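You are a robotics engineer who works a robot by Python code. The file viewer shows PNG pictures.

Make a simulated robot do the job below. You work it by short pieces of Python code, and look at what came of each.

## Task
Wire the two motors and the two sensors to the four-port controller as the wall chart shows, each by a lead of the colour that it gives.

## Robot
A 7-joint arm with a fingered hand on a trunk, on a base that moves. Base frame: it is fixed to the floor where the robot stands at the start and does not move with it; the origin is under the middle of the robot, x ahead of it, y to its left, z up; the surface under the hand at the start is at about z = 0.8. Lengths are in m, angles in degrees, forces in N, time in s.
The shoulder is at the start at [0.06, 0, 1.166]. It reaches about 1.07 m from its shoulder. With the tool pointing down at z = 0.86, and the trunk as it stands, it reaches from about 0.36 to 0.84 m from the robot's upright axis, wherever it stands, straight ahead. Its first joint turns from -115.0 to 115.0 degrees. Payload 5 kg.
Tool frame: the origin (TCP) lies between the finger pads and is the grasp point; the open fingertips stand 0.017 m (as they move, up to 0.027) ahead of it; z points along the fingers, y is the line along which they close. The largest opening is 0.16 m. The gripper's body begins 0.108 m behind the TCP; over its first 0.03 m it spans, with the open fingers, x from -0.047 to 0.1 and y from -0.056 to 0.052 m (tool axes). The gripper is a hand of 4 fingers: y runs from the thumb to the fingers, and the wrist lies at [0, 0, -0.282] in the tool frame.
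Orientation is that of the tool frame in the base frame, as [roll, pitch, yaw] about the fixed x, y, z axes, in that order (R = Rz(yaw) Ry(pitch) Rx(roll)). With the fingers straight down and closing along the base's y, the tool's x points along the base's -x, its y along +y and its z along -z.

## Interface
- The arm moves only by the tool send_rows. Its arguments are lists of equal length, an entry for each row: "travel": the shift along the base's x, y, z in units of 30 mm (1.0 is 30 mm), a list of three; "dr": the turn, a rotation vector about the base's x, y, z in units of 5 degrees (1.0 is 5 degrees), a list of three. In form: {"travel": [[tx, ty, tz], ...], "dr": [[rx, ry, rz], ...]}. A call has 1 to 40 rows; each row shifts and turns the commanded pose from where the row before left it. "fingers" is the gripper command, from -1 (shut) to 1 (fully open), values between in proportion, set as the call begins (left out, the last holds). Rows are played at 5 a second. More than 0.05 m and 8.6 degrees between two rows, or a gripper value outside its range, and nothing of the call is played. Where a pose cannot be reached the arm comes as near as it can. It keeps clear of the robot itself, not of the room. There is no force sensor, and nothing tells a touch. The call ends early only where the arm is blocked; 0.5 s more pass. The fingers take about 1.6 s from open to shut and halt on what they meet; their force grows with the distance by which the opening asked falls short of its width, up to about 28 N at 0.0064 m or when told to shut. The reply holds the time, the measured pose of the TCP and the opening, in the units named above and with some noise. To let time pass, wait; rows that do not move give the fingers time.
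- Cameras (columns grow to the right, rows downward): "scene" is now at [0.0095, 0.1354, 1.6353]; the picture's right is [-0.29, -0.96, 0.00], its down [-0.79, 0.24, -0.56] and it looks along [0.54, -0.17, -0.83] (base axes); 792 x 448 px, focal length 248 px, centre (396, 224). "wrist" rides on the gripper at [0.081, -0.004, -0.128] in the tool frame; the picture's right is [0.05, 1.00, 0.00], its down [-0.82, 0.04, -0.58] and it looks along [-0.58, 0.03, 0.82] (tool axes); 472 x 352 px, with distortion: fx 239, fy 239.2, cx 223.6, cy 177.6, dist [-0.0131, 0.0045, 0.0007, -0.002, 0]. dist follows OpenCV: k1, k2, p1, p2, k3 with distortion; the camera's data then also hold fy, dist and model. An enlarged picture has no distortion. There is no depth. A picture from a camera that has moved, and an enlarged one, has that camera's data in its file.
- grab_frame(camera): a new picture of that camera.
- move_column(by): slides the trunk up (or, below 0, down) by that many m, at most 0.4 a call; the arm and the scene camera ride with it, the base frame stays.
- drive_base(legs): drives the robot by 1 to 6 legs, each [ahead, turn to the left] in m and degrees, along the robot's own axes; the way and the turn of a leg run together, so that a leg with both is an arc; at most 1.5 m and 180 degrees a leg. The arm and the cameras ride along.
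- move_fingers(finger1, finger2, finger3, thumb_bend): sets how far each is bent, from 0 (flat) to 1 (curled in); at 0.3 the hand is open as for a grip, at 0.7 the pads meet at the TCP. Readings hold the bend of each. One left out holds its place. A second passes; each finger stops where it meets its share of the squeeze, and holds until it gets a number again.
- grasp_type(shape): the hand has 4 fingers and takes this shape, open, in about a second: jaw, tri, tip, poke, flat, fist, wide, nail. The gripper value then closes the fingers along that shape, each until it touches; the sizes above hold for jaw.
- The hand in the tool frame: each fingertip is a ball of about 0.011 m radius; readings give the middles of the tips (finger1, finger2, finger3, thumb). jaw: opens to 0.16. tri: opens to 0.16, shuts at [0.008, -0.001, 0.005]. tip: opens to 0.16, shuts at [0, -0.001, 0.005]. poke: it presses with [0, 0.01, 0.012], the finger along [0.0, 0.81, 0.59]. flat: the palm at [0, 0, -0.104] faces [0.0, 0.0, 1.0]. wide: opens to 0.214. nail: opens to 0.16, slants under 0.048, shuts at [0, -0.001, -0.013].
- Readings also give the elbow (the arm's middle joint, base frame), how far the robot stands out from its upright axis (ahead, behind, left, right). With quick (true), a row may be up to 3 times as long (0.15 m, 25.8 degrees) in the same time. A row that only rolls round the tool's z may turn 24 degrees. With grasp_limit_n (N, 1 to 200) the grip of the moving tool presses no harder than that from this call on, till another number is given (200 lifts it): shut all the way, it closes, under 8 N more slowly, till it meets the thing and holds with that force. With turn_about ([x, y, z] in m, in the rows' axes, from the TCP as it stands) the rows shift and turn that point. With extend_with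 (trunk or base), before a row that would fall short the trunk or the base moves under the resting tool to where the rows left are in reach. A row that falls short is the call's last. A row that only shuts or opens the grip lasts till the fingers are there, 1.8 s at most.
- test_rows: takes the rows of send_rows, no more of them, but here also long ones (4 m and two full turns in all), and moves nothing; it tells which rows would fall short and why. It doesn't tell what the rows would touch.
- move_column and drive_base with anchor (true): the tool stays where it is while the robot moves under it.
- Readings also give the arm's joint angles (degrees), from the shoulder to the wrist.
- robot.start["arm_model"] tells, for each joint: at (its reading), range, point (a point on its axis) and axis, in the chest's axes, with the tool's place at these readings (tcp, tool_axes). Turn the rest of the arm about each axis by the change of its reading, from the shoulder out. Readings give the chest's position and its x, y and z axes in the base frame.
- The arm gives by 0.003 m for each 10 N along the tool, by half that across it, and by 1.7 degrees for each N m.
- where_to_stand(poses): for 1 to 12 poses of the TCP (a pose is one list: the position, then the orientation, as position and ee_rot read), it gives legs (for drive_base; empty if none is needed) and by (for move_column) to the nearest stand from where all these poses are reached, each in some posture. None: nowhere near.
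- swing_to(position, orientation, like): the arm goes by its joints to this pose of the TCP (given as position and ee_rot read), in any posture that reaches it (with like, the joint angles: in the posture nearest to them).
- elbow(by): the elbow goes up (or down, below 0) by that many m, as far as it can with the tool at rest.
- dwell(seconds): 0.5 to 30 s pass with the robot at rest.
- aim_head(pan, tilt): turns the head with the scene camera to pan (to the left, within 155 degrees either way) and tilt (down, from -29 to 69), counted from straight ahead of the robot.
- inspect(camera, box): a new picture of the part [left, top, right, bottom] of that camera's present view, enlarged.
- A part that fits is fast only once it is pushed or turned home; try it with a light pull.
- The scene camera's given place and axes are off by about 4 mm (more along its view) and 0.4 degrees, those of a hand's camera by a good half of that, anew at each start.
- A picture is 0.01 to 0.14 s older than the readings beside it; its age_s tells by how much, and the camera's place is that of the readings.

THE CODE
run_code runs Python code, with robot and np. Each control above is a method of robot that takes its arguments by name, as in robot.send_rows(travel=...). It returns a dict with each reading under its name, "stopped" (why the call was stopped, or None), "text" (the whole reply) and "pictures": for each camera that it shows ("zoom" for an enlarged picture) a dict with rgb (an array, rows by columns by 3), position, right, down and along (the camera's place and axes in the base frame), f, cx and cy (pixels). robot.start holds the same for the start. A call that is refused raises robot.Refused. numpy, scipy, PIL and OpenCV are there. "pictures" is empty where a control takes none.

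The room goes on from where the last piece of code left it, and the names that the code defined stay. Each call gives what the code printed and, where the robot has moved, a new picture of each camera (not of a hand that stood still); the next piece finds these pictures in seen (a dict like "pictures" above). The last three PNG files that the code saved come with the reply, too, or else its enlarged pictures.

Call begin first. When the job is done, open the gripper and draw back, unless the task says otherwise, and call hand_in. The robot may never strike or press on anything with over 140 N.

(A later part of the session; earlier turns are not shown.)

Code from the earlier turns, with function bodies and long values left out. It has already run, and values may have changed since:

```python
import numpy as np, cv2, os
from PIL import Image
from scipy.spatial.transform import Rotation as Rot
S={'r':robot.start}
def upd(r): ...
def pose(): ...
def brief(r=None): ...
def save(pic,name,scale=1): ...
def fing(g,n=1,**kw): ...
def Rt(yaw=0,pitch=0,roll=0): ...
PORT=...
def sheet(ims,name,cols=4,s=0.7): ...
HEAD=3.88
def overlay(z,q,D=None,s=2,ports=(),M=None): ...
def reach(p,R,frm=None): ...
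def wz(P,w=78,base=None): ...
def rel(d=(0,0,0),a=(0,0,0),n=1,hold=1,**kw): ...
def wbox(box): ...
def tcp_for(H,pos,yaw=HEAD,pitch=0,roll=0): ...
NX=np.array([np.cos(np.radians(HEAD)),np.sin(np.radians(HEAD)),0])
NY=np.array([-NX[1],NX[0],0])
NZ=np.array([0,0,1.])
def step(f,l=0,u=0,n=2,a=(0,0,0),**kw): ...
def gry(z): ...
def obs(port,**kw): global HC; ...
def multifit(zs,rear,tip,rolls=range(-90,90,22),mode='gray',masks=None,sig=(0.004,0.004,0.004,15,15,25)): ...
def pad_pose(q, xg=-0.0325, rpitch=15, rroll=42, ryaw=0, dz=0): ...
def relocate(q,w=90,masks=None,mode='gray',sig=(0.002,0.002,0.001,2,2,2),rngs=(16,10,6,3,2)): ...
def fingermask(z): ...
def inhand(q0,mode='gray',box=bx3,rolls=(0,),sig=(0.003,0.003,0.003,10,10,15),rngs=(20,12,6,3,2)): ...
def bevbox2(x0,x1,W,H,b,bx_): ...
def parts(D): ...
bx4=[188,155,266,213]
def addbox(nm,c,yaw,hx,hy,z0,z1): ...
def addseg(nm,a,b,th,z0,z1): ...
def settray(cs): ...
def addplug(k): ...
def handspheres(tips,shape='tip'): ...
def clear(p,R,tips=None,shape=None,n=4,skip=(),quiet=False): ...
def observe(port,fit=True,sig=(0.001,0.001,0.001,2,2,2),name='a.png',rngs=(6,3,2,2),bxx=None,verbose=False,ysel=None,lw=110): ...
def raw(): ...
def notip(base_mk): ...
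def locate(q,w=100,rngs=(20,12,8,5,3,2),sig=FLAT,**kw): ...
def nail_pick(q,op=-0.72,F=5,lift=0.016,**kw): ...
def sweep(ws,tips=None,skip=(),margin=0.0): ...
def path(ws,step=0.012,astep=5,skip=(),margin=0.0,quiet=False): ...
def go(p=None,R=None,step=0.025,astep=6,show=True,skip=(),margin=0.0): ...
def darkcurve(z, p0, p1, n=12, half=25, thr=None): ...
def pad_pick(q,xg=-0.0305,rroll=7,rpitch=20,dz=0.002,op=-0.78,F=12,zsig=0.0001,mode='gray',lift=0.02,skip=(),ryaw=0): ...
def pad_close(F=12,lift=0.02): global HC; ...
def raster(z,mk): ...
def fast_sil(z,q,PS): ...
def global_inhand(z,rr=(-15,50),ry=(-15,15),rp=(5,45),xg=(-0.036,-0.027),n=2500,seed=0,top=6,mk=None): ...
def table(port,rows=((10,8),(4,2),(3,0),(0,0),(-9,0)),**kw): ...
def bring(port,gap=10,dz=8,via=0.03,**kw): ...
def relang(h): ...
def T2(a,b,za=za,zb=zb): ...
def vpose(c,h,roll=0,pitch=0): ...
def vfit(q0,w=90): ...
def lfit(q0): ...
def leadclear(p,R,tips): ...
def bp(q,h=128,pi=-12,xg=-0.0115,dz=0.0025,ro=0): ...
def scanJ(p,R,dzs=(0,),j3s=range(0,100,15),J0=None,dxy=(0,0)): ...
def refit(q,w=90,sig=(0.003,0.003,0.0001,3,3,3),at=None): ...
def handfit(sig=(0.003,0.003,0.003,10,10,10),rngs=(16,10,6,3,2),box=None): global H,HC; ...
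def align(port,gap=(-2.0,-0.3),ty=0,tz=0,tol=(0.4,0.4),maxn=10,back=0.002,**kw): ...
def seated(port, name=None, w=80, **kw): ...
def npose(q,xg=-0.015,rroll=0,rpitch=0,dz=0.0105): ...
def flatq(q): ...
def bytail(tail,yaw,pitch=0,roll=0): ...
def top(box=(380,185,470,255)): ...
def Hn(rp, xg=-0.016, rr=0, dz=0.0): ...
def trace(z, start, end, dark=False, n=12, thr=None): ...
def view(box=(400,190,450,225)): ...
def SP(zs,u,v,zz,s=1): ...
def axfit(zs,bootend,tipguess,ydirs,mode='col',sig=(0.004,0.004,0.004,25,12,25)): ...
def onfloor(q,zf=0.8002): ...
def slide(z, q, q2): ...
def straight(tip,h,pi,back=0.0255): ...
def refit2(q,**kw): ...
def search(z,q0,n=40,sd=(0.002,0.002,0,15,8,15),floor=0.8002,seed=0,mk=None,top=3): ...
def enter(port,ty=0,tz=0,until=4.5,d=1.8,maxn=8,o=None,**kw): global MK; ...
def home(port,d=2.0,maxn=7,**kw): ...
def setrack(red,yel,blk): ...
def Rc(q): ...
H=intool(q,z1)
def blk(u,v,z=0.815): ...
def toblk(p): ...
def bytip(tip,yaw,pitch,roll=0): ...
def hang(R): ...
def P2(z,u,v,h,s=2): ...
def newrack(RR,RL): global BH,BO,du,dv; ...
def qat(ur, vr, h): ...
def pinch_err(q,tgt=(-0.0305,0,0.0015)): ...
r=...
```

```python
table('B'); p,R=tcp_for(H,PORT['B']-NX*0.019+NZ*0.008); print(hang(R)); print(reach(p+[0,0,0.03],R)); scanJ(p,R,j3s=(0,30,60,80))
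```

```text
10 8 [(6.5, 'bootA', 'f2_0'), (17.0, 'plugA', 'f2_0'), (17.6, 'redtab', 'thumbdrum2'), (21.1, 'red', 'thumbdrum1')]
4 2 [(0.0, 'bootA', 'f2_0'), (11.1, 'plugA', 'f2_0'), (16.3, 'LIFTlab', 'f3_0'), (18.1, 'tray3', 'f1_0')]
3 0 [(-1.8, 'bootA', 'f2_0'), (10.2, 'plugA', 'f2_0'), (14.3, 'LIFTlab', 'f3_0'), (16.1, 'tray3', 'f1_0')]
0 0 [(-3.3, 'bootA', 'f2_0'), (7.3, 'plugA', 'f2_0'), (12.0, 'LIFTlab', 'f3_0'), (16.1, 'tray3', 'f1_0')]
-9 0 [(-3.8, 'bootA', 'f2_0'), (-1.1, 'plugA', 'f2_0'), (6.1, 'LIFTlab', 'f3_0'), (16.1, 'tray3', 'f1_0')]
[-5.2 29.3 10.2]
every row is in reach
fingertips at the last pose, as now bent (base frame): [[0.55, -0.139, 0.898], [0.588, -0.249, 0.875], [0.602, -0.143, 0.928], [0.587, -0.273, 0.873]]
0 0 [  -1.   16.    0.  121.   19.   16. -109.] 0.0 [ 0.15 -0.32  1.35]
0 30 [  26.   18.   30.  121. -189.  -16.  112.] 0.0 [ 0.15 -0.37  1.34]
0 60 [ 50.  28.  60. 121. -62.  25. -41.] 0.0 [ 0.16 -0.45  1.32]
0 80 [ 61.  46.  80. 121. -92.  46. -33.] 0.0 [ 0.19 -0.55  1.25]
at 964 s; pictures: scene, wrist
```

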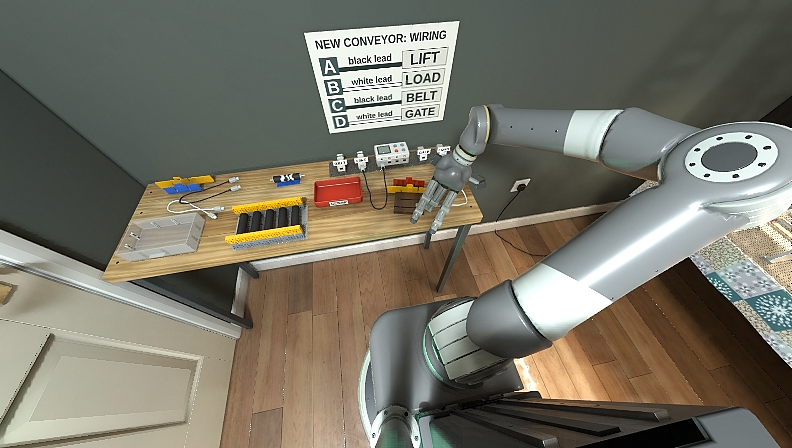

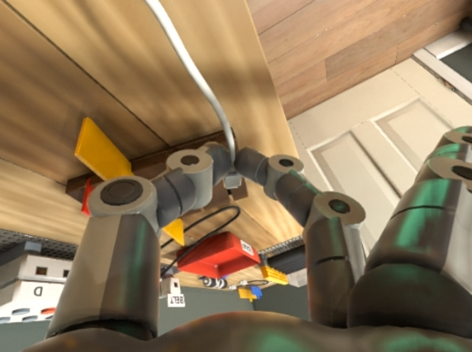

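```python
p0,R0=pose(); pB,RB=tcp_for(H,PORT['B']-NX*0.023+NZ*0.06)
Rm_=Rot.from_matrix(R0); half=(Rot.from_rotvec(Rot.from_matrix(RB@R0.T).as_rotvec()*0.45)*Rm_).as_matrix()
path([(p0+[0.005,0,0.07],R0),(np.array([0.50,-0.30,0.935]),half)],step=0.012,astep=4,skip=('block',)); 
path([(pB+[-0.005,0,0.03],RB),(pB,RB)],step=0.012,astep=4); rel(); brief()
z,q=handfit(box=bx4,rngs=(10,6,3,2,2)); print(S['r']['fingertips'])
sheet([overlay(z,q,s=1),top((370,140,470,215))],'a.png',1,1.1)
```

```text
t 967.6 pos [0.5004, -0.2995, 0.939] rot [168.1, 22.8, -148.8] w 0.1265 stop None J [82.3, 34.0, 88.8, 115.1, -32.8, 57.3, -124.7] elbow [0.0843, -0.5434, 1.3075]
t 970.7 pos [0.579, -0.2652, 0.8958] rot [169.9, 29.4, 175.4] w 0.1266 stop None J [50.0, 17.8, 57.6, 119.3, -33.4, 25.3, -66.6] elbow [0.1225, -0.4099, 1.3487]
t 971.2 pos [0.5789, -0.2654, 0.8958] rot [169.9, 29.4, 175.4] w 0.1266 stop None J [50.1, 17.8, 57.6, 119.3, -33.4, 25.3, -66.6] elbow [0.1225, -0.4099, 1.3487]
score 0.94 q [ 0.6121 -0.2582  0.8923  4.4551  0.4609  0.6632] rel [ 8.2 -3.9 30.9] pinch in plug [-30.7  -0.1  -0.7] dep 187.3
[[0.0298, 0.1267, -0.0172], [-0.0003, 0.0154, 0.0061], [-0.0299, 0.1277, -0.0178], [0.0003, -0.0087, 0.0045]]
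at 971 s; pictures: scene, wrist, a.png
```

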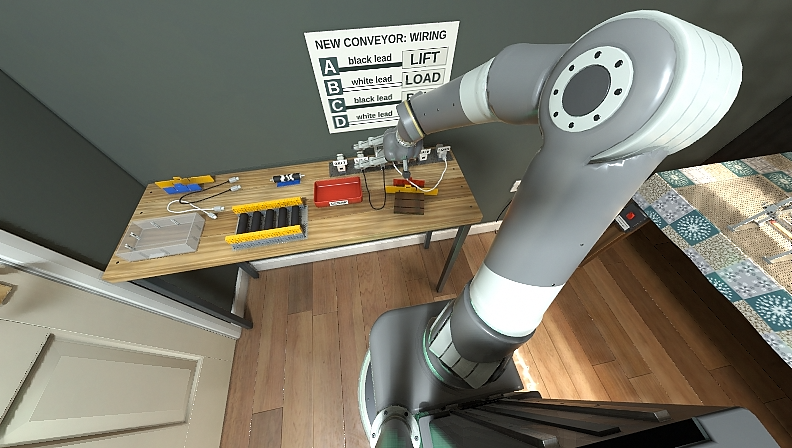

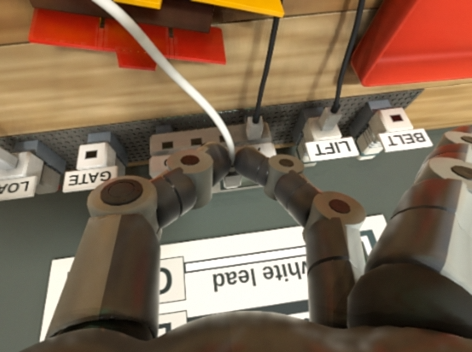

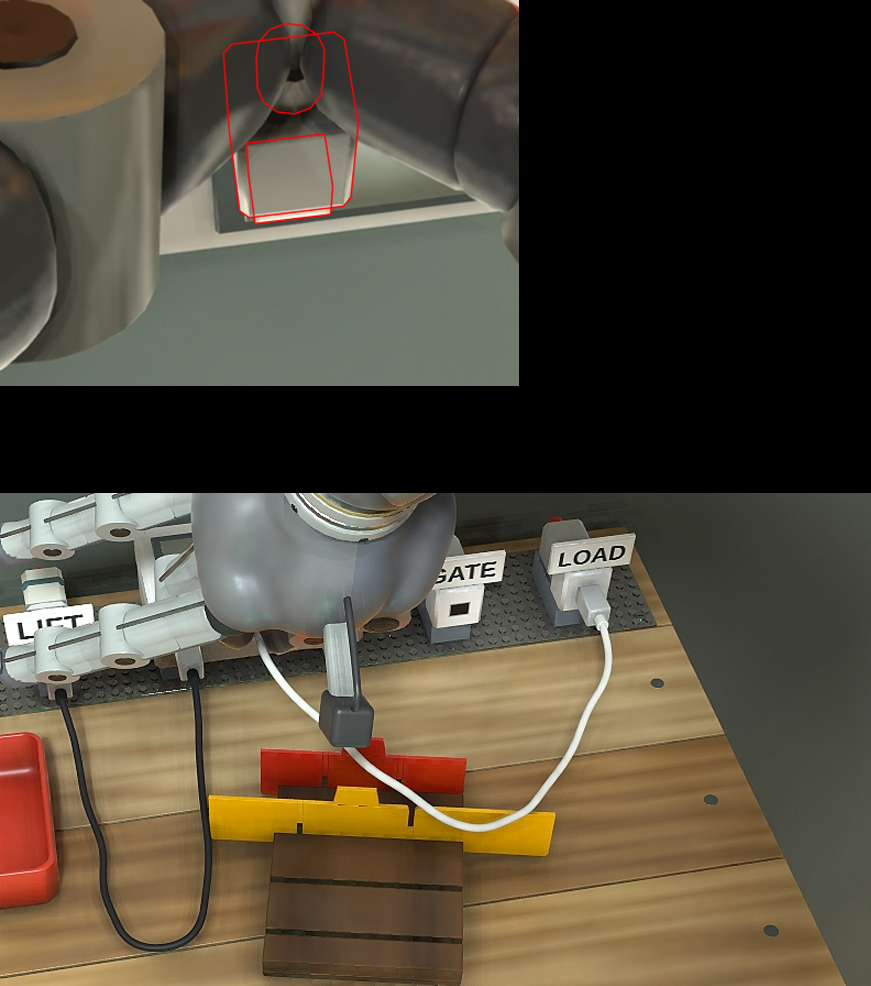

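```python
MK=fingermask; table('B',rows=((10,8),(4,2),(-9,0)))
p,R=tcp_for(H,PORT['B']-NX*0.019+NZ*0.008); path([(p+NZ*0.02-NX*0.002,R),(p,R)],step=0.007); rel()
OPT=dict(bxx=bx4,ysel=(-0.032,0.030)); o=obs('B',**OPT); brief()
sheet([S['ov'][::2,::2],S['zl']['rgb']],'a.png',2,1.5)
```

```text
10 8 [(6.5, 'bootA', 'f2_0'), (17.3, 'plugA', 'f2_0'), (17.5, 'redtab', 'thumbdrum2'), (20.4, 'red', 'thumbdrum1')]
4 2 [(-0.1, 'bootA', 'f2_0'), (11.5, 'plugA', 'f2_0'), (16.9, 'LIFTlab', 'f3_0'), (17.2, 'tray3', 'f1_0')]
-9 0 [(-4.2, 'bootA', 'f2_0'), (-0.9, 'plugA', 'f2_0'), (6.3, 'LIFTlab', 'f3_0'), (15.2, 'tray3', 'f1_0')]
t 973.2 pos [0.5847, -0.2623, 0.8462] rot [170.5, 29.8, 174.7] w 0.1266 stop None J [36.5, 20.5, 43.5, 121.1, -42.2, 17.7, -53.2] elbow [0.1541, -0.3984, 1.3387]
tip [-11.12  -0.82   7.76] rigid [-11.07  -0.73   7.77] ypr [-0.7  0.2 -0. ] moved 0.03 dep 187.2 fix [-0.4 -0.5  0.7] ncc 0.88
t 973.6 pos [0.5844, -0.2623, 0.8464] rot [170.5, 29.8, 174.7] w 0.1266 stop None J [36.5, 20.5, 43.5, 121.1, -42.2, 17.7, -53.2] elbow [0.1535, -0.4016, 1.3387]
at 974 s; pictures: scene, wrist, a.png
```

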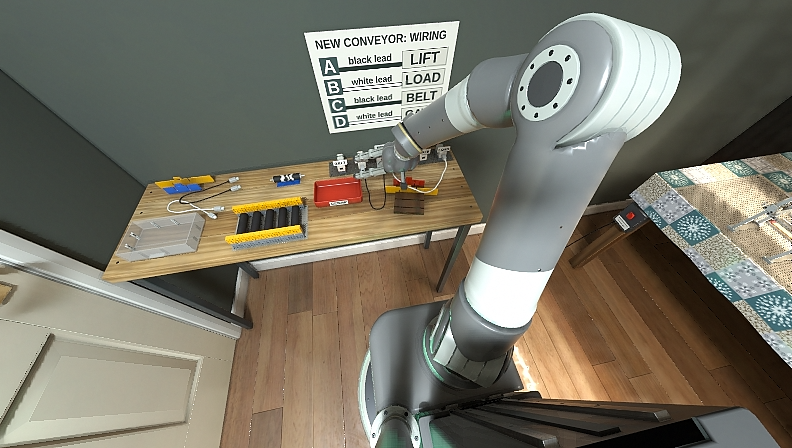

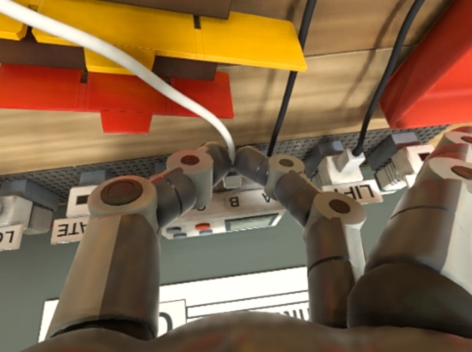

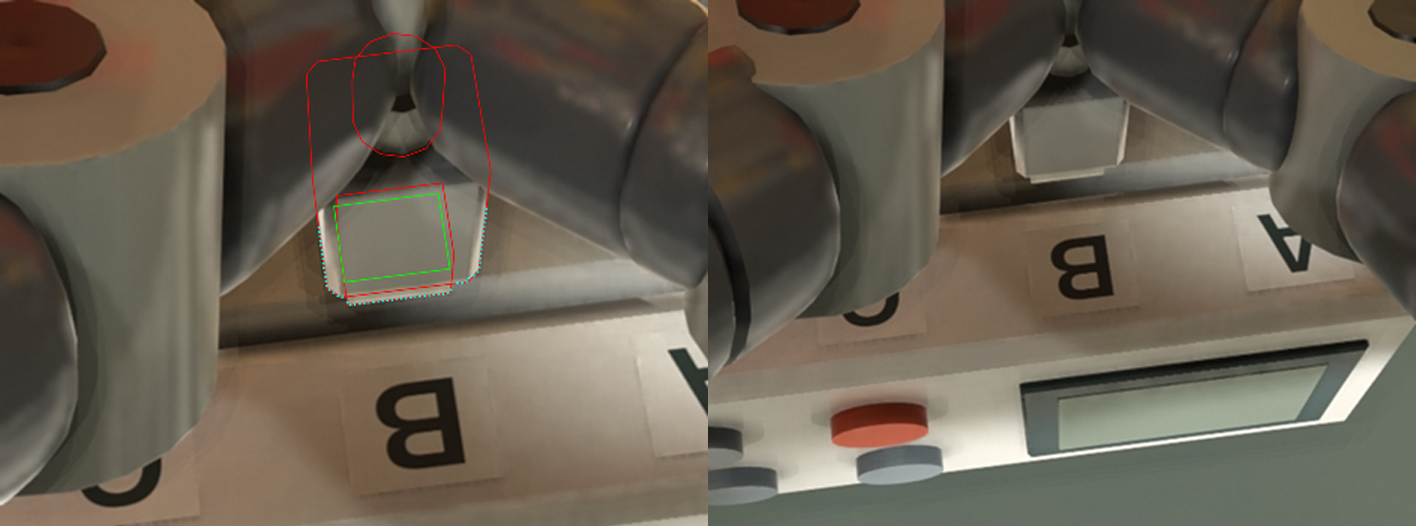

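```python
upd(robot.elbow(by=-0.04)); brief()
OPT=dict(bxx=bx4,ysel=(-0.017,0.022)); o=obs('B',**OPT)
step(4,0.6,-5,n=2); o=obs('B',**OPT); brief()
sheet([S['ov'][::2,::2],S['zl']['rgb']],'a.png',2,1.5)
```

```text
t 975.1 pos [0.5847, -0.2624, 0.8466] rot [170.5, 29.8, 174.7] w 0.1266 stop None J [55.5, 33.6, 69.1, 121.1, -78.0, 32.4, -32.4] elbow [0.171, -0.4905, 1.2984]
tip [-9.57 -0.85  7.42] rigid [-9.47 -0.86  7.59] ypr [-0.8  0.3 -0.2] moved 0.18 dep 187.2 fix [ 1.  -0.4  0.2] ncc 0.99
tip [-4.73 -0.58  2.32] rigid [-4.64 -0.63  2.26] ypr [-0.7  0.2  0. ] moved 0.03 dep 187.1 fix [ 2.1  0.6 -0.2] ncc 0.98
t 976.1 pos [0.5903, -0.263, 0.8424] rot [170.5, 29.8, 174.7] w 0.1266 stop None J [54.0, 34.2, 67.6, 120.5, -78.9, 32.1, -31.7] elbow [0.1742, -0.4891, 1.2969]
at 976 s; pictures: scene, wrist, a.png
```

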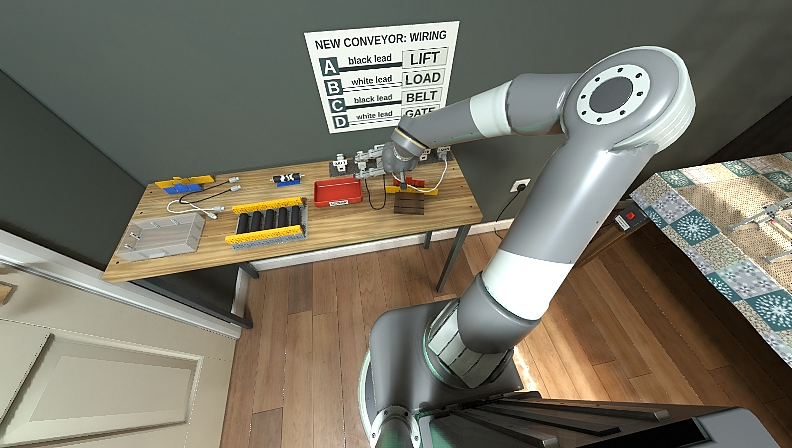

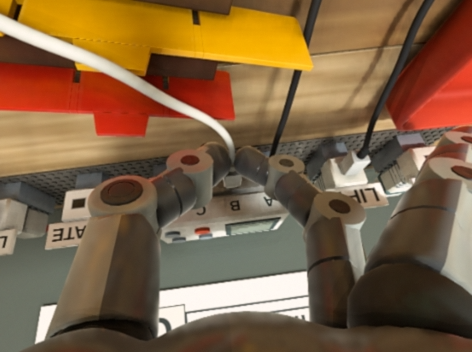

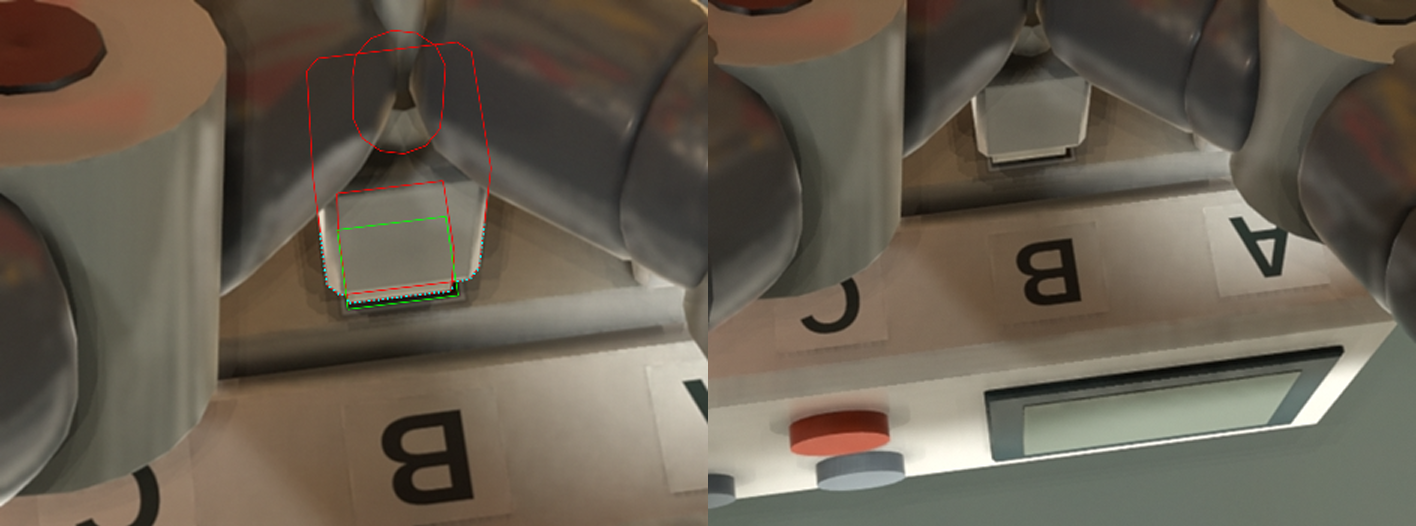

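```python
OPT=dict(bxx=bx4,ysel=(-0.024,0.026))
o,ok=align('B',**OPT); print(ok); brief(); print(S['r']['fingertips'])
sheet([S['ov'][::2,::2],S['zl']['rgb']],'a.png',2,1.5)
```

```text
tip [-6.22 -0.66  2.79] rigid [-6.15 -0.66  2.76] ypr [-0.6  0.2  0.1] moved 0.0 dep 187.0 fix [0.7 0.4 0.2] ncc 0.98
tip [-1.66 -0.34  0.55] rigid [-1.59 -0.36  0.55] ypr [-0.6  0.4  0. ] moved 0.03 dep 187.0 fix [ 0.7 -0.2 -0.3] ncc 0.98
tip [-1.25 -0.77  1.51] rigid [-1.22 -0.78  1.54] ypr [-0.7  0.4  0.1] moved 0.02 dep 186.9 fix [0.3 0.1 0.4] ncc 0.98
tip [-2.19 -0.5   0.14] rigid [-2.13 -0.5   0.08] ypr [-0.7  0.3 -0. ] moved 0.01 dep 186.9 fix [ 0.2 -0.4 -0.4] ncc 0.98
tip [-1.21  0.66  0.23] rigid [-1.13  0.68  0.17] ypr [-0.8  0.2  0. ] moved 0.01 dep 186.8 fix [ 1.3 -0.6  0. ] ncc 0.98
tip [-0.97 -0.05  0.38] rigid [-1.12 -0.34 -0.1 ] ypr [-0.3 -0.5  0.8] moved 0.46 dep 186.8 fix [ 1.1  0.1 -0.5] ncc 0.98
True
t 980.3 pos [0.5953, -0.2604, 0.8396] rot [170.5, 29.8, 174.7] w 0.1265 stop None J [52.8, 34.8, 66.5, 119.6, -79.3, 32.2, -31.6] elbow [0.1831, -0.489, 1.2952]
[[0.0298, 0.1267, -0.0172], [-0.0003, 0.0154, 0.0061], [-0.0299, 0.1277, -0.0178], [0.0003, -0.0087, 0.0045]]
at 980 s; pictures: scene, wrist, a.png
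```

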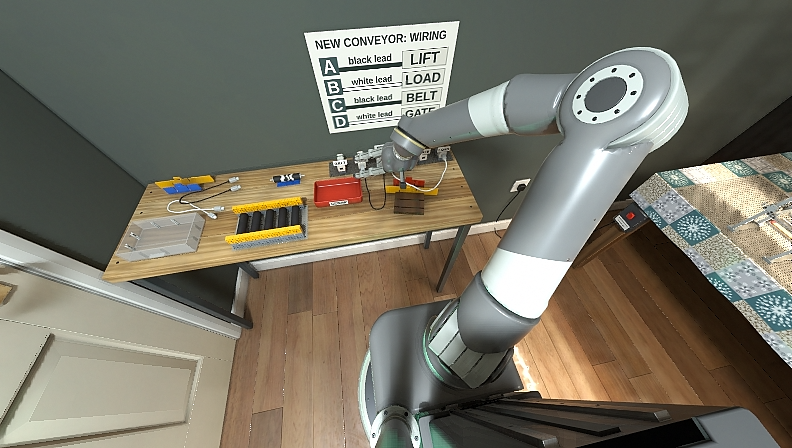

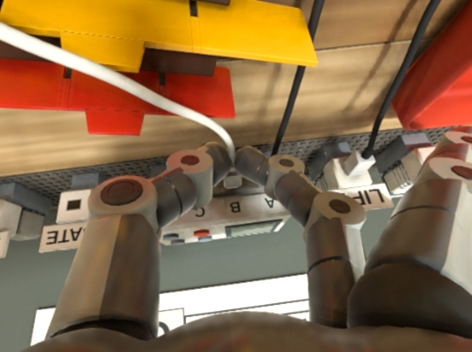

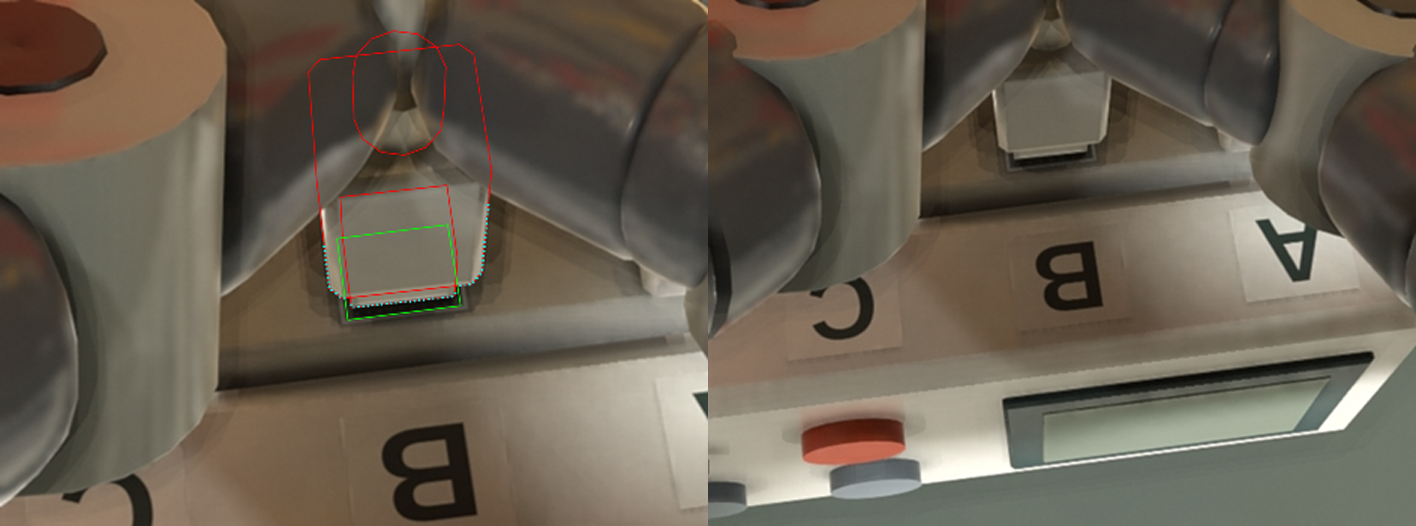

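```python
o,ok=enter('B',o=o,until=3.0,d=1.6,**OPT); print(ok); brief(); print(S['r']['fingertips'])
sheet([S['ov'][::2,::2],S['zl']['rgb']],'a.png',2,1.5)
```

```text
tip [ 0.1  -0.05  0.35] rigid [ 0.16 -0.16  0.43] ypr [-0.1 -0.6  0.9] moved 0.13 dep 186.7 fix [-0.2 -0.3 -0.2] ncc 0.98
tip [ 1.28  0.02 -0.25] rigid [ 1.23  0.76 -0.79] ypr [-1.2 -0.4  0.6] moved 0.79 dep 186.5 fix [ 0.2  0.6 -0.8] ncc 0.98
tip [ 2.13  0.02 -0.14] rigid [ 2.27  0.49 -0.13] ypr [-1.9 -0.4  0.7] moved 0.34 dep 186.4 fix [-1.3 -1.   0.8] ncc 0.98
tip [ 2.37  0.06 -0.18] rigid [ 2.47  0.64 -0.3 ] ypr [-2.9 -0.4  0.5] moved 0.44 dep 186.3 fix [-0.5  0.6 -0. ] ncc 0.98
tip [ 3.05 -0.04  0.14] rigid [ 3.23 -0.42  0.47] ypr [-2.5 -0.6  0.8] moved 0.53 dep 186.3 fix [ 0.4 -0.1  0.6] ncc 0.97
True
t 982.9 pos [0.6006, -0.2598, 0.8389] rot [170.5, 29.7, 174.7] w 0.1265 stop None J [51.9, 35.4, 66.1, 118.7, -79.2, 32.8, -32.3] elbow [0.1845, -0.4868, 1.2937]
[[0.0298, 0.1267, -0.0172], [-0.0003, 0.0154, 0.0061], [-0.0299, 0.1277, -0.0178], [0.0003, -0.0087, 0.0045]]
at 983 s; pictures: scene, wrist, a.png
```

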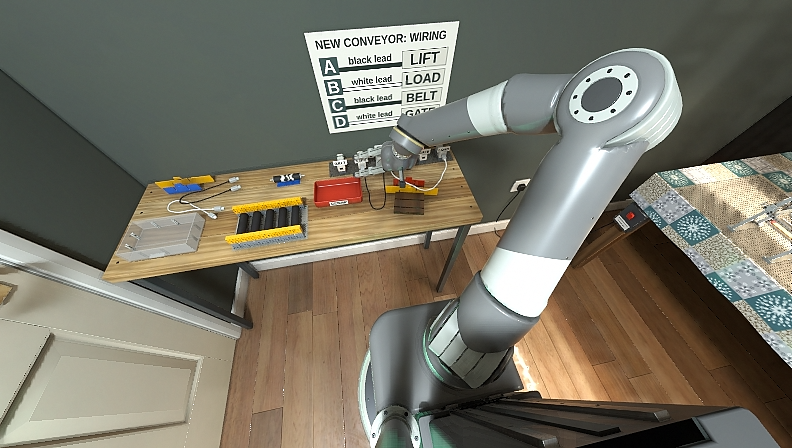

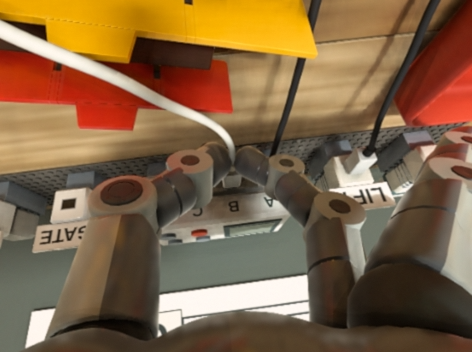

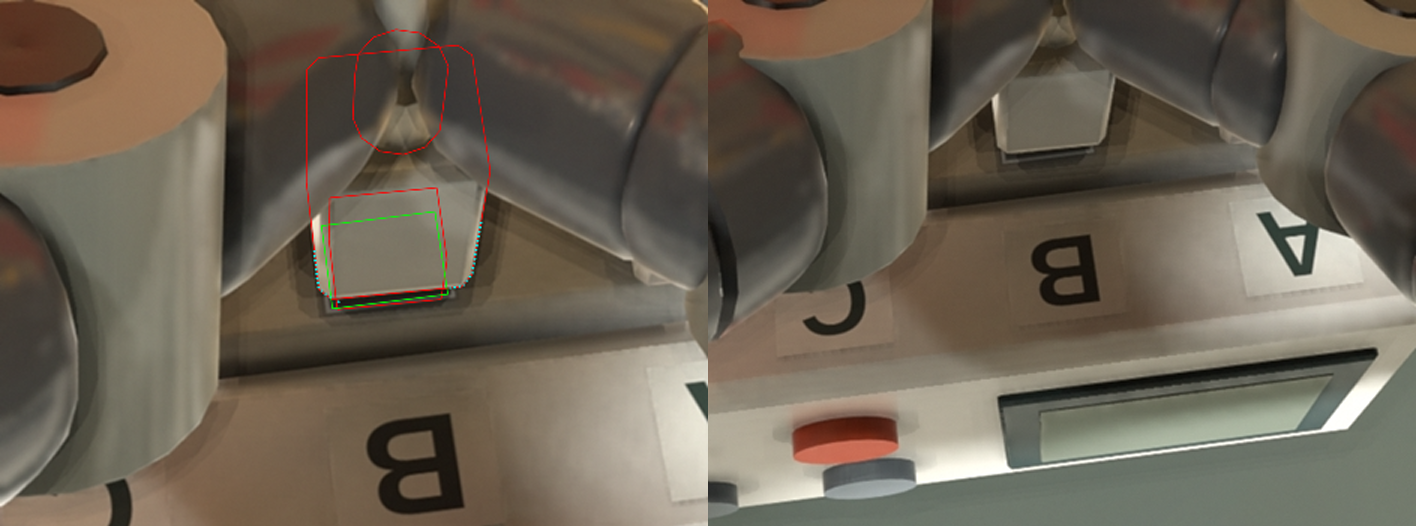

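```python
def push(port,maxn=6,d=1.8,until=8.3,**kw):
    global MK
    MK=notip(fingermask); o=obs(port,**kw)
    for i in range(maxn):
        y,p=S['q'][3]-HEAD,S['q'][4]
        l=np.clip(np.radians(y)*39*0.5,-0.9,0.9); u=np.clip(-np.radians(p)*39*0.5,-0.9,0.9)
        step(d,l,u,n=1); o=obs(port,**kw)
        if o[0]>until or abs(S['q'][3]-HEAD)>7 or abs(S['q'][4])>7: break
    return o
o=push('B',maxn=4,**OPT); brief(); print(S['r']['fingertips'])
sheet([S['ov'][::2,::2],S['zl']['rgb']],'a.png',2,1.5)
```

```text
tip [ 3.05 -0.04  0.14] rigid [ 3.11 -0.03  0.11] ypr [-2.6 -0.7  0.7] moved 0.01 dep 186.2 fix [ 0.5 -0.1  0.6] ncc 0.97
tip [ 4.19 -0.02 -0.19] rigid [ 4.13 -0.36 -0.48] ypr [-1.9 -0.6  1.1] moved 0.39 dep 186.1 fix [-0.1 -0.7  0.6] ncc 0.97
tip [ 5.11 -0.03 -0.51] rigid [ 4.94 -1.25 -0.99] ypr [ 0.1 -0.7  0.3] moved 1.04 dep 186.1 fix [-0.8 -1.   0.3] ncc 0.98
tip [ 8.12 -0.07  0.2 ] rigid [ 8.25 -0.22  0.58] ypr [ 0.4 -1.   0.6] moved 0.46 dep 186.2 fix [-0.  -0.   0.5] ncc 0.96
tip [ 8.55 -0.08  0.44] rigid [8.76 0.39 0.85] ypr [-0.3 -1.2  0.9] moved 0.62 dep 186.2 fix [ 0.1 -0.3 -0.6] ncc 0.94
t 985.1 pos [0.6053, -0.2616, 0.8412] rot [170.5, 29.6, 174.7] w 0.1261 stop None J [51.5, 36.2, 65.7, 117.5, -78.7, 33.5, -33.7] elbow [0.1929, -0.4892, 1.2896]
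[[0.0298, 0.1267, -0.0172], [-0.0003, 0.0154, 0.0061], [-0.0299, 0.1277, -0.0178], [0.0003, -0.0087, 0.0045]]
at 985 s; pictures: scene, wrist, a.png
```

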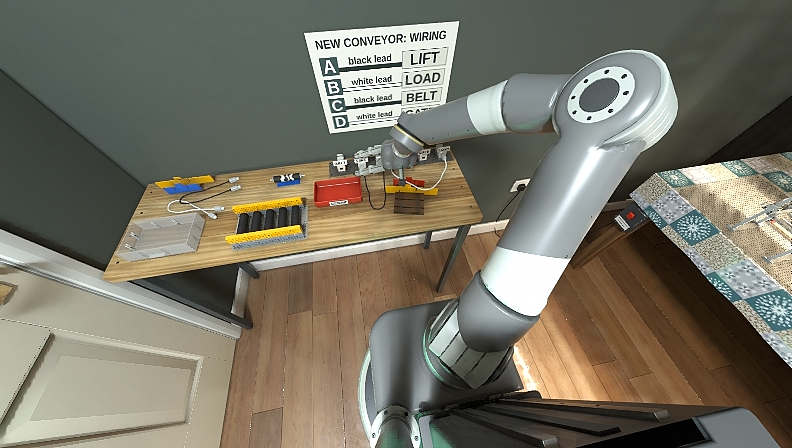

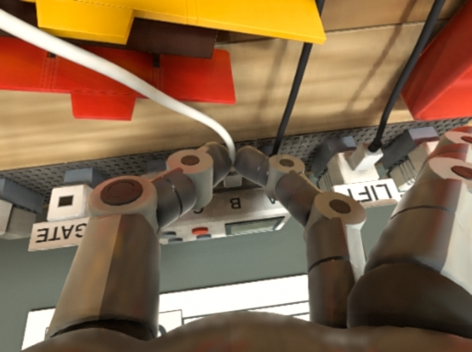

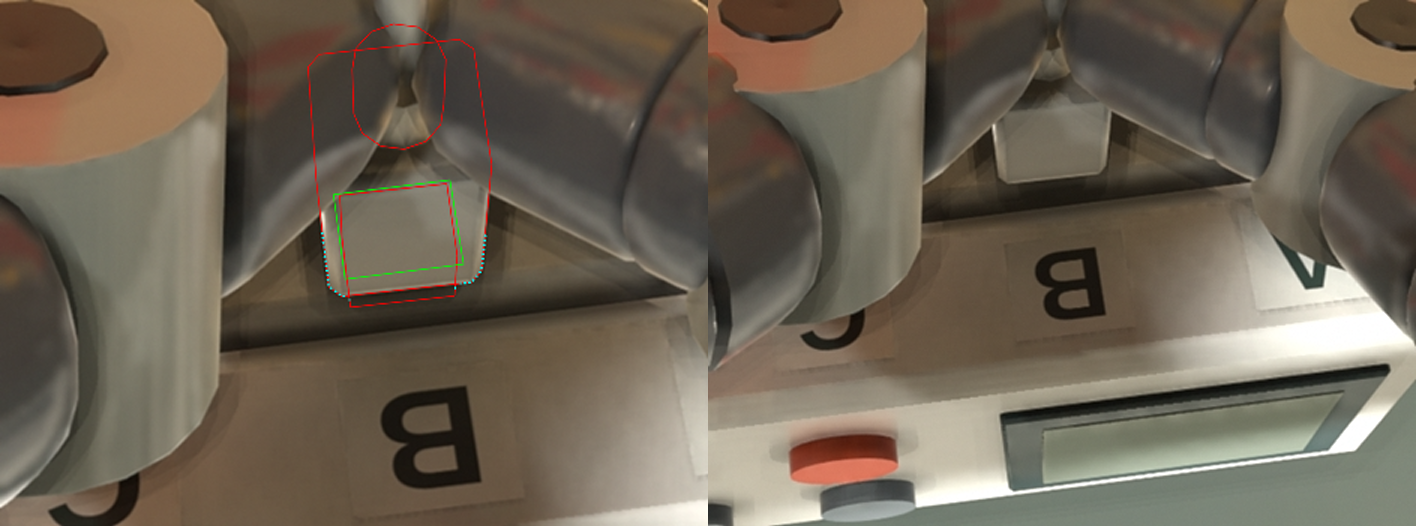

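```python
OPT=dict(bxx=bx4,ysel=(-0.018,0.021))
o=obs('B',**OPT)
for i in range(2):
    step(1.5,0,0,n=1); o=obs('B',**OPT); print((pose()[0]-PORT['B'])@NX*1000)
im=seated('B',**OPT); brief(); Image.fromarray(im).save('a.png')
```

```text
tip [10.22 -0.02 -0.1 ] rigid [10.2   0.01 -0.09] ypr [-0.5 -1.1  0.9] moved 0.01 dep 186.2 fix [ 1.7 -0.1 -1.1] ncc 0.98
tip [10.24 -0.01 -0.12] rigid [10.23  0.06 -0.13] ypr [-0.6 -1.1  1.1] moved 0.06 dep 186.2 fix [ 1.6 -0.1 -1. ] ncc 0.98
-32.14253549469576
tip [10.77 -0.04 -0.31] rigid [10.81  0.   -0.26] ypr [-0.5 -1.   0.9] moved 0.08 dep 186.2 fix [ 2.2  0.3 -1.6] ncc 0.98
-31.84998980963713
B depth [9.28 0.05 0.  ] score 0.93 ncc 0.98 tcp -31.8
t 986.1 pos [0.6057, -0.2616, 0.8412] rot [170.5, 29.4, 174.9] w 0.1261 stop None J [51.4, 36.5, 65.7, 117.2, -78.5, 33.6, -34.3] elbow [0.1894, -0.4918, 1.2874]
at 986 s; pictures: scene, wrist, a.png
```

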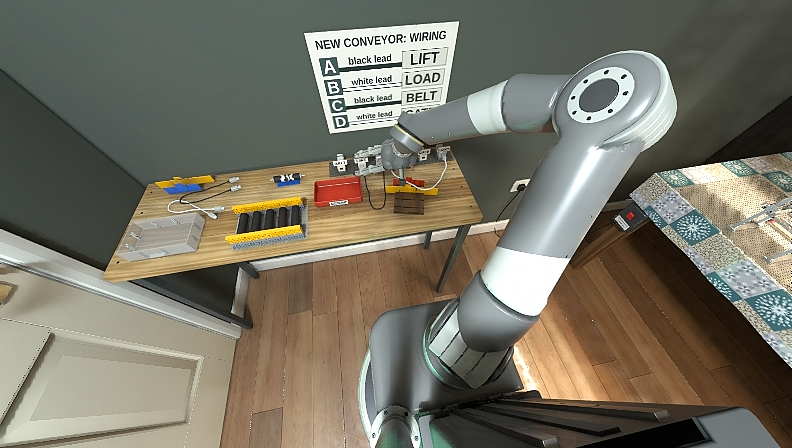

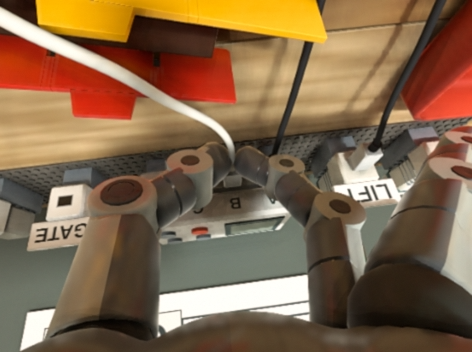

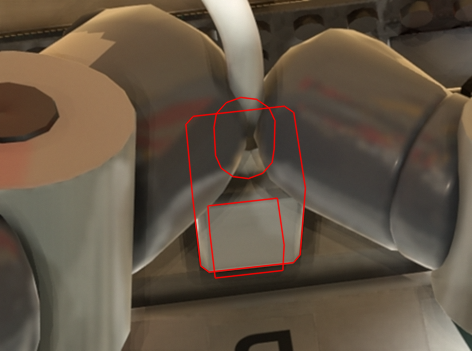

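```python
step(-4); ims=[seated('B',**OPT)]
fing(-1,1,grasp_limit_n=4)
for d in (-2.5,-2.5,-2,-2):
    step(d,n=1); ims.append(seated('B',**OPT))
print(S['r']['fingertips']); sheet(ims,'a.png',3,0.9); brief()
```

```text
B depth [ 9.51 -0.07 -0.  ] score 0.95 ncc 0.98 tcp -32.1
g -1 w 0.0019 bend [0.07, 0.68, 0.07, 0.7] tips [[0.0296, 0.1179, -0.009], [-0.0003, 0.0154, 0.0061], [-0.0303, 0.119, -0.0099], [0.0003, -0.0087, 0.0045]]
B depth [ 9.86 -0.15 -0.01] score 0.98 ncc 0.98 tcp -31.9
B depth [10.03 -0.14 -0.01] score 0.98 ncc 0.98 tcp -33.9
B depth [10.27 -0.12 -0.01] score 0.98 ncc 0.98 tcp -34.3
B depth [11.22 -0.25 -0.02] score 0.97 ncc 0.98 tcp -37.2
[[0.0306, 0.1129, -0.0055], [-0.0003, 0.0154, 0.0061], [-0.0299, 0.1097, -0.0029], [-0.0006, -0.0088, 0.0038]]
t 989.9 pos [0.6003, -0.2617, 0.8412] rot [170.1, 30.1, 174.5] w 0.0029 stop None J [53.0, 35.6, 66.8, 118.8, -79.4, 32.5, -32.4] elbow [0.1846, -0.4933, 1.2917]
at 990 s; pictures: scene, wrist, a.png
```

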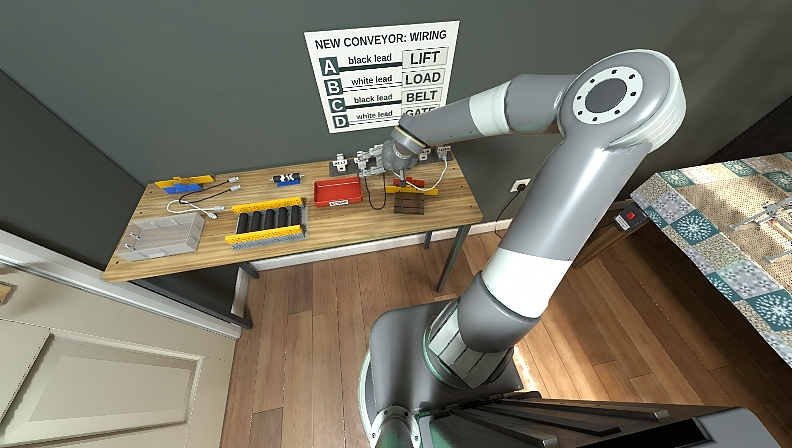

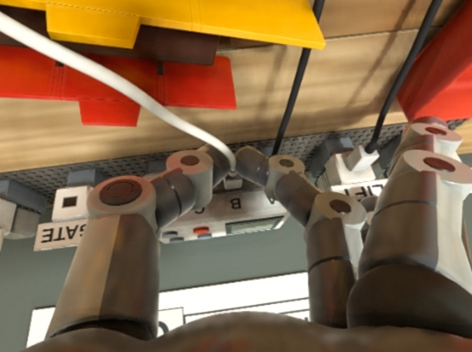

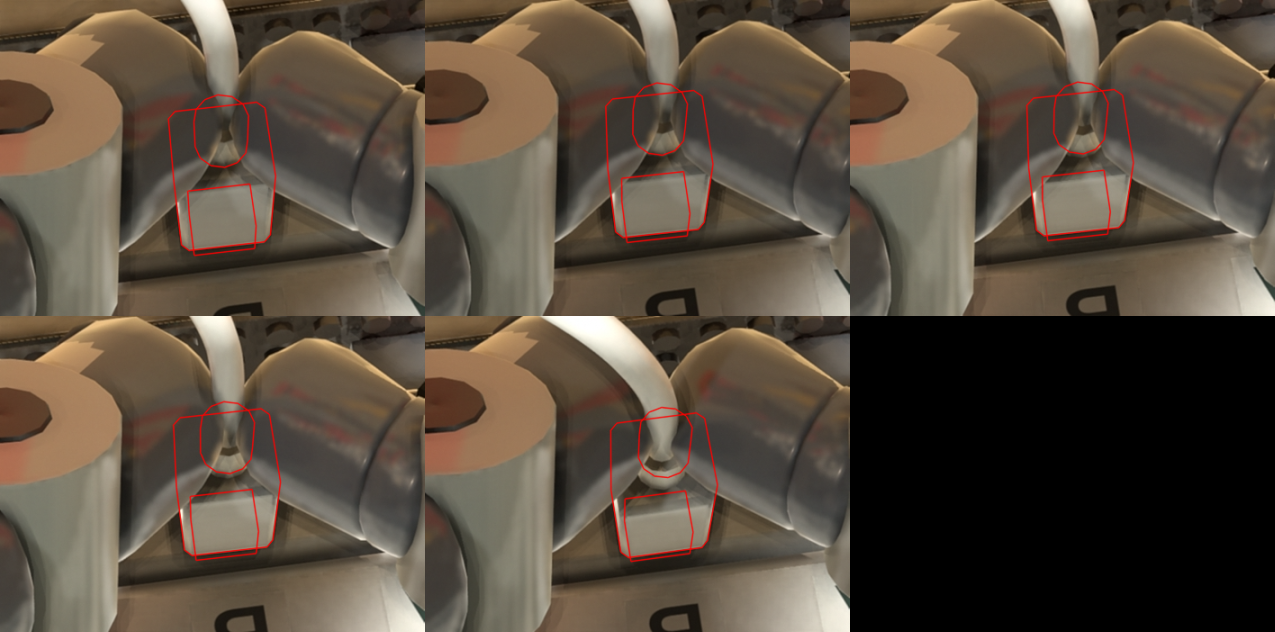

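```python
upd(robot.send_rows(travel=[[0,0,0],[-0.03,0,0.07],[-0.05,0,0.1]],dr=[[0,0,0]]*3,fingers=-0.8)); upd(robot.move_fingers(finger1=0,finger3=0))
rel([-0.008,0,0.03],n=4); addplug('B'); p0,R0=pose()
path([(p0+[-0.01,0,0.04],R0),(np.array([0.58,-0.27,0.93]),Rt(4,0,2))],step=0.012,astep=4); fing(0.2,3); rel(); brief()
z=wz(PORT['B']-NX*0.01+NY*0.0,110); 
sheet([z['rgb'],top((370,140,470,215))],'a.png',1,1.2)
```

```text
t 996.3 pos [0.5804, -0.2722, 0.931] rot [178.0, 0.2, -175.9] w 0.1344 stop None J [41.0, 41.4, 67.1, 86.7, -63.9, 91.4, -89.5] elbow [0.2371, -0.4673, 1.265]
g 0.2 w 0.094 bend [0.02, 0.46, 0.02, 0.47] tips [[0.0296, 0.1238, -0.0152], [0.0005, 0.058, 0.0058], [-0.0294, 0.1258, -0.0144], [0.0001, -0.0602, 0.0033]]
t 998.3 pos [0.5805, -0.2721, 0.9308] rot [178.1, 0.2, -175.9] w 0.094 stop None J [41.0, 41.3, 67.1, 86.8, -63.9, 91.3, -89.3] elbow [0.2375, -0.4678, 1.2666]
at 998 s; pictures: scene, wrist, a.png
```

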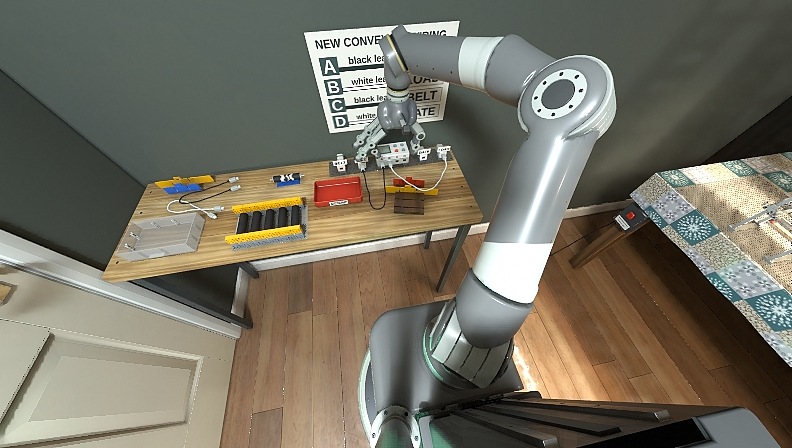

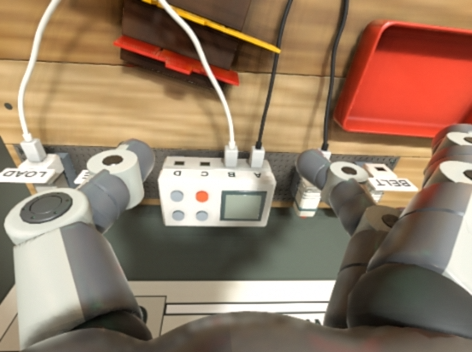

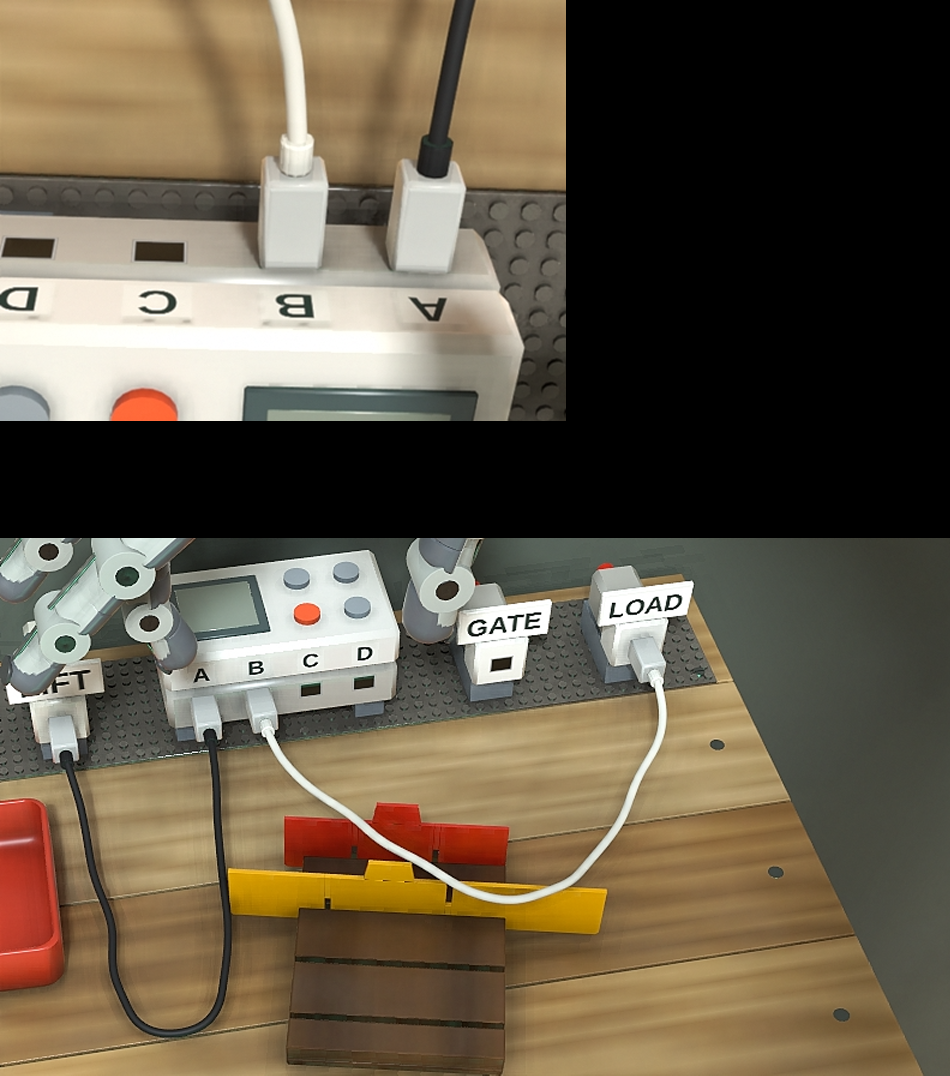

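```python
go(np.array([0.42,-0.30,1.0]),Rt(3,0,0))
r=upd(robot.drive_base(legs=[[0,-44.8],[-0.21,0],[0,81],[0.225,0],[0,-39]])); brief(); print(r['robot x, y, heading'],r['stopped'])
r=upd(robot.aim_head(pan=12,tilt=50))
```

```text
t 1000.4 pos [0.4179, -0.2992, 0.9986] rot [179.7, 0.1, -176.6] w 0.094 stop None J [83.7, 23.3, 101.7, 110.7, -49.9, 89.8, -91.7] elbow [0.0662, -0.4684, 1.3428]
t 1010.7 pos [0.4464, -0.058, 0.9989] rot [179.9, 0.0, 179.0] w 0.094 stop None J [83.6, 23.2, 101.4, 110.6, -49.9, 90.0, -91.4] elbow [0.0842, -0.2044, 1.3443]
[-0.0292, -0.0638, -0.8] None
at 1012 s; pictures: scene, wrist
```

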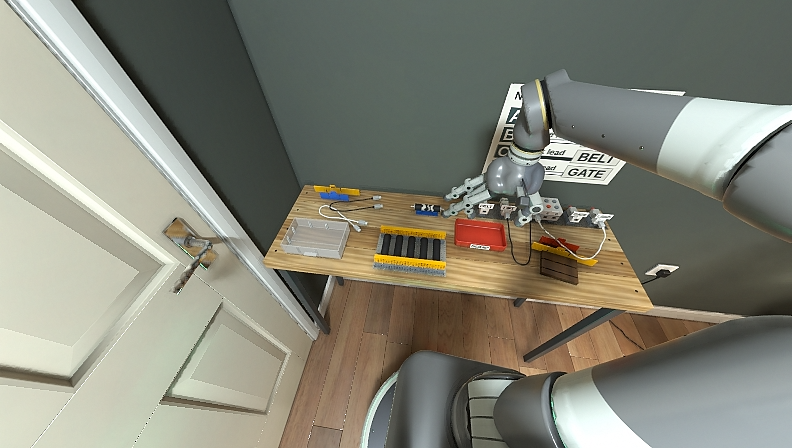

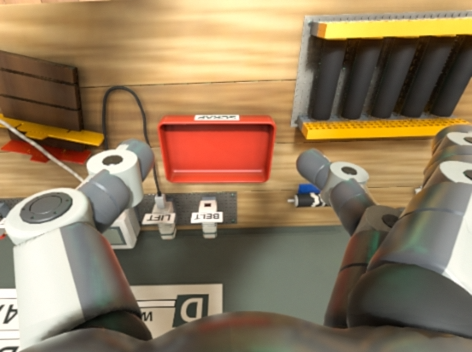

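```python
go(np.array([0.52,0.33,0.95]),Rt(5,0,0)); rel(); brief()
zL=wbox([60,30,380,269]); save(zL,'a.png',2)
Image.fromarray(top((290,175,400,240))).save('b.png')
```

```text
t 1015.6 pos [0.5205, 0.3306, 0.9467] rot [-179.6, 0.0, -175.2] w 0.094 stop None J [-6.3, 44.1, 59.1, 72.9, -67.9, 99.7, -64.2] elbow [0.3118, -0.0029, 1.2463]
t 1016.1 pos [0.5205, 0.3308, 0.9464] rot [-179.9, -0.2, -175.1] w 0.094 stop None J [-6.0, 44.1, 59.3, 73.0, -67.6, 99.5, -64.2] elbow [0.314, 0.0005, 1.2492]
at 1016 s; pictures: scene, wrist, a.png, b.png
```

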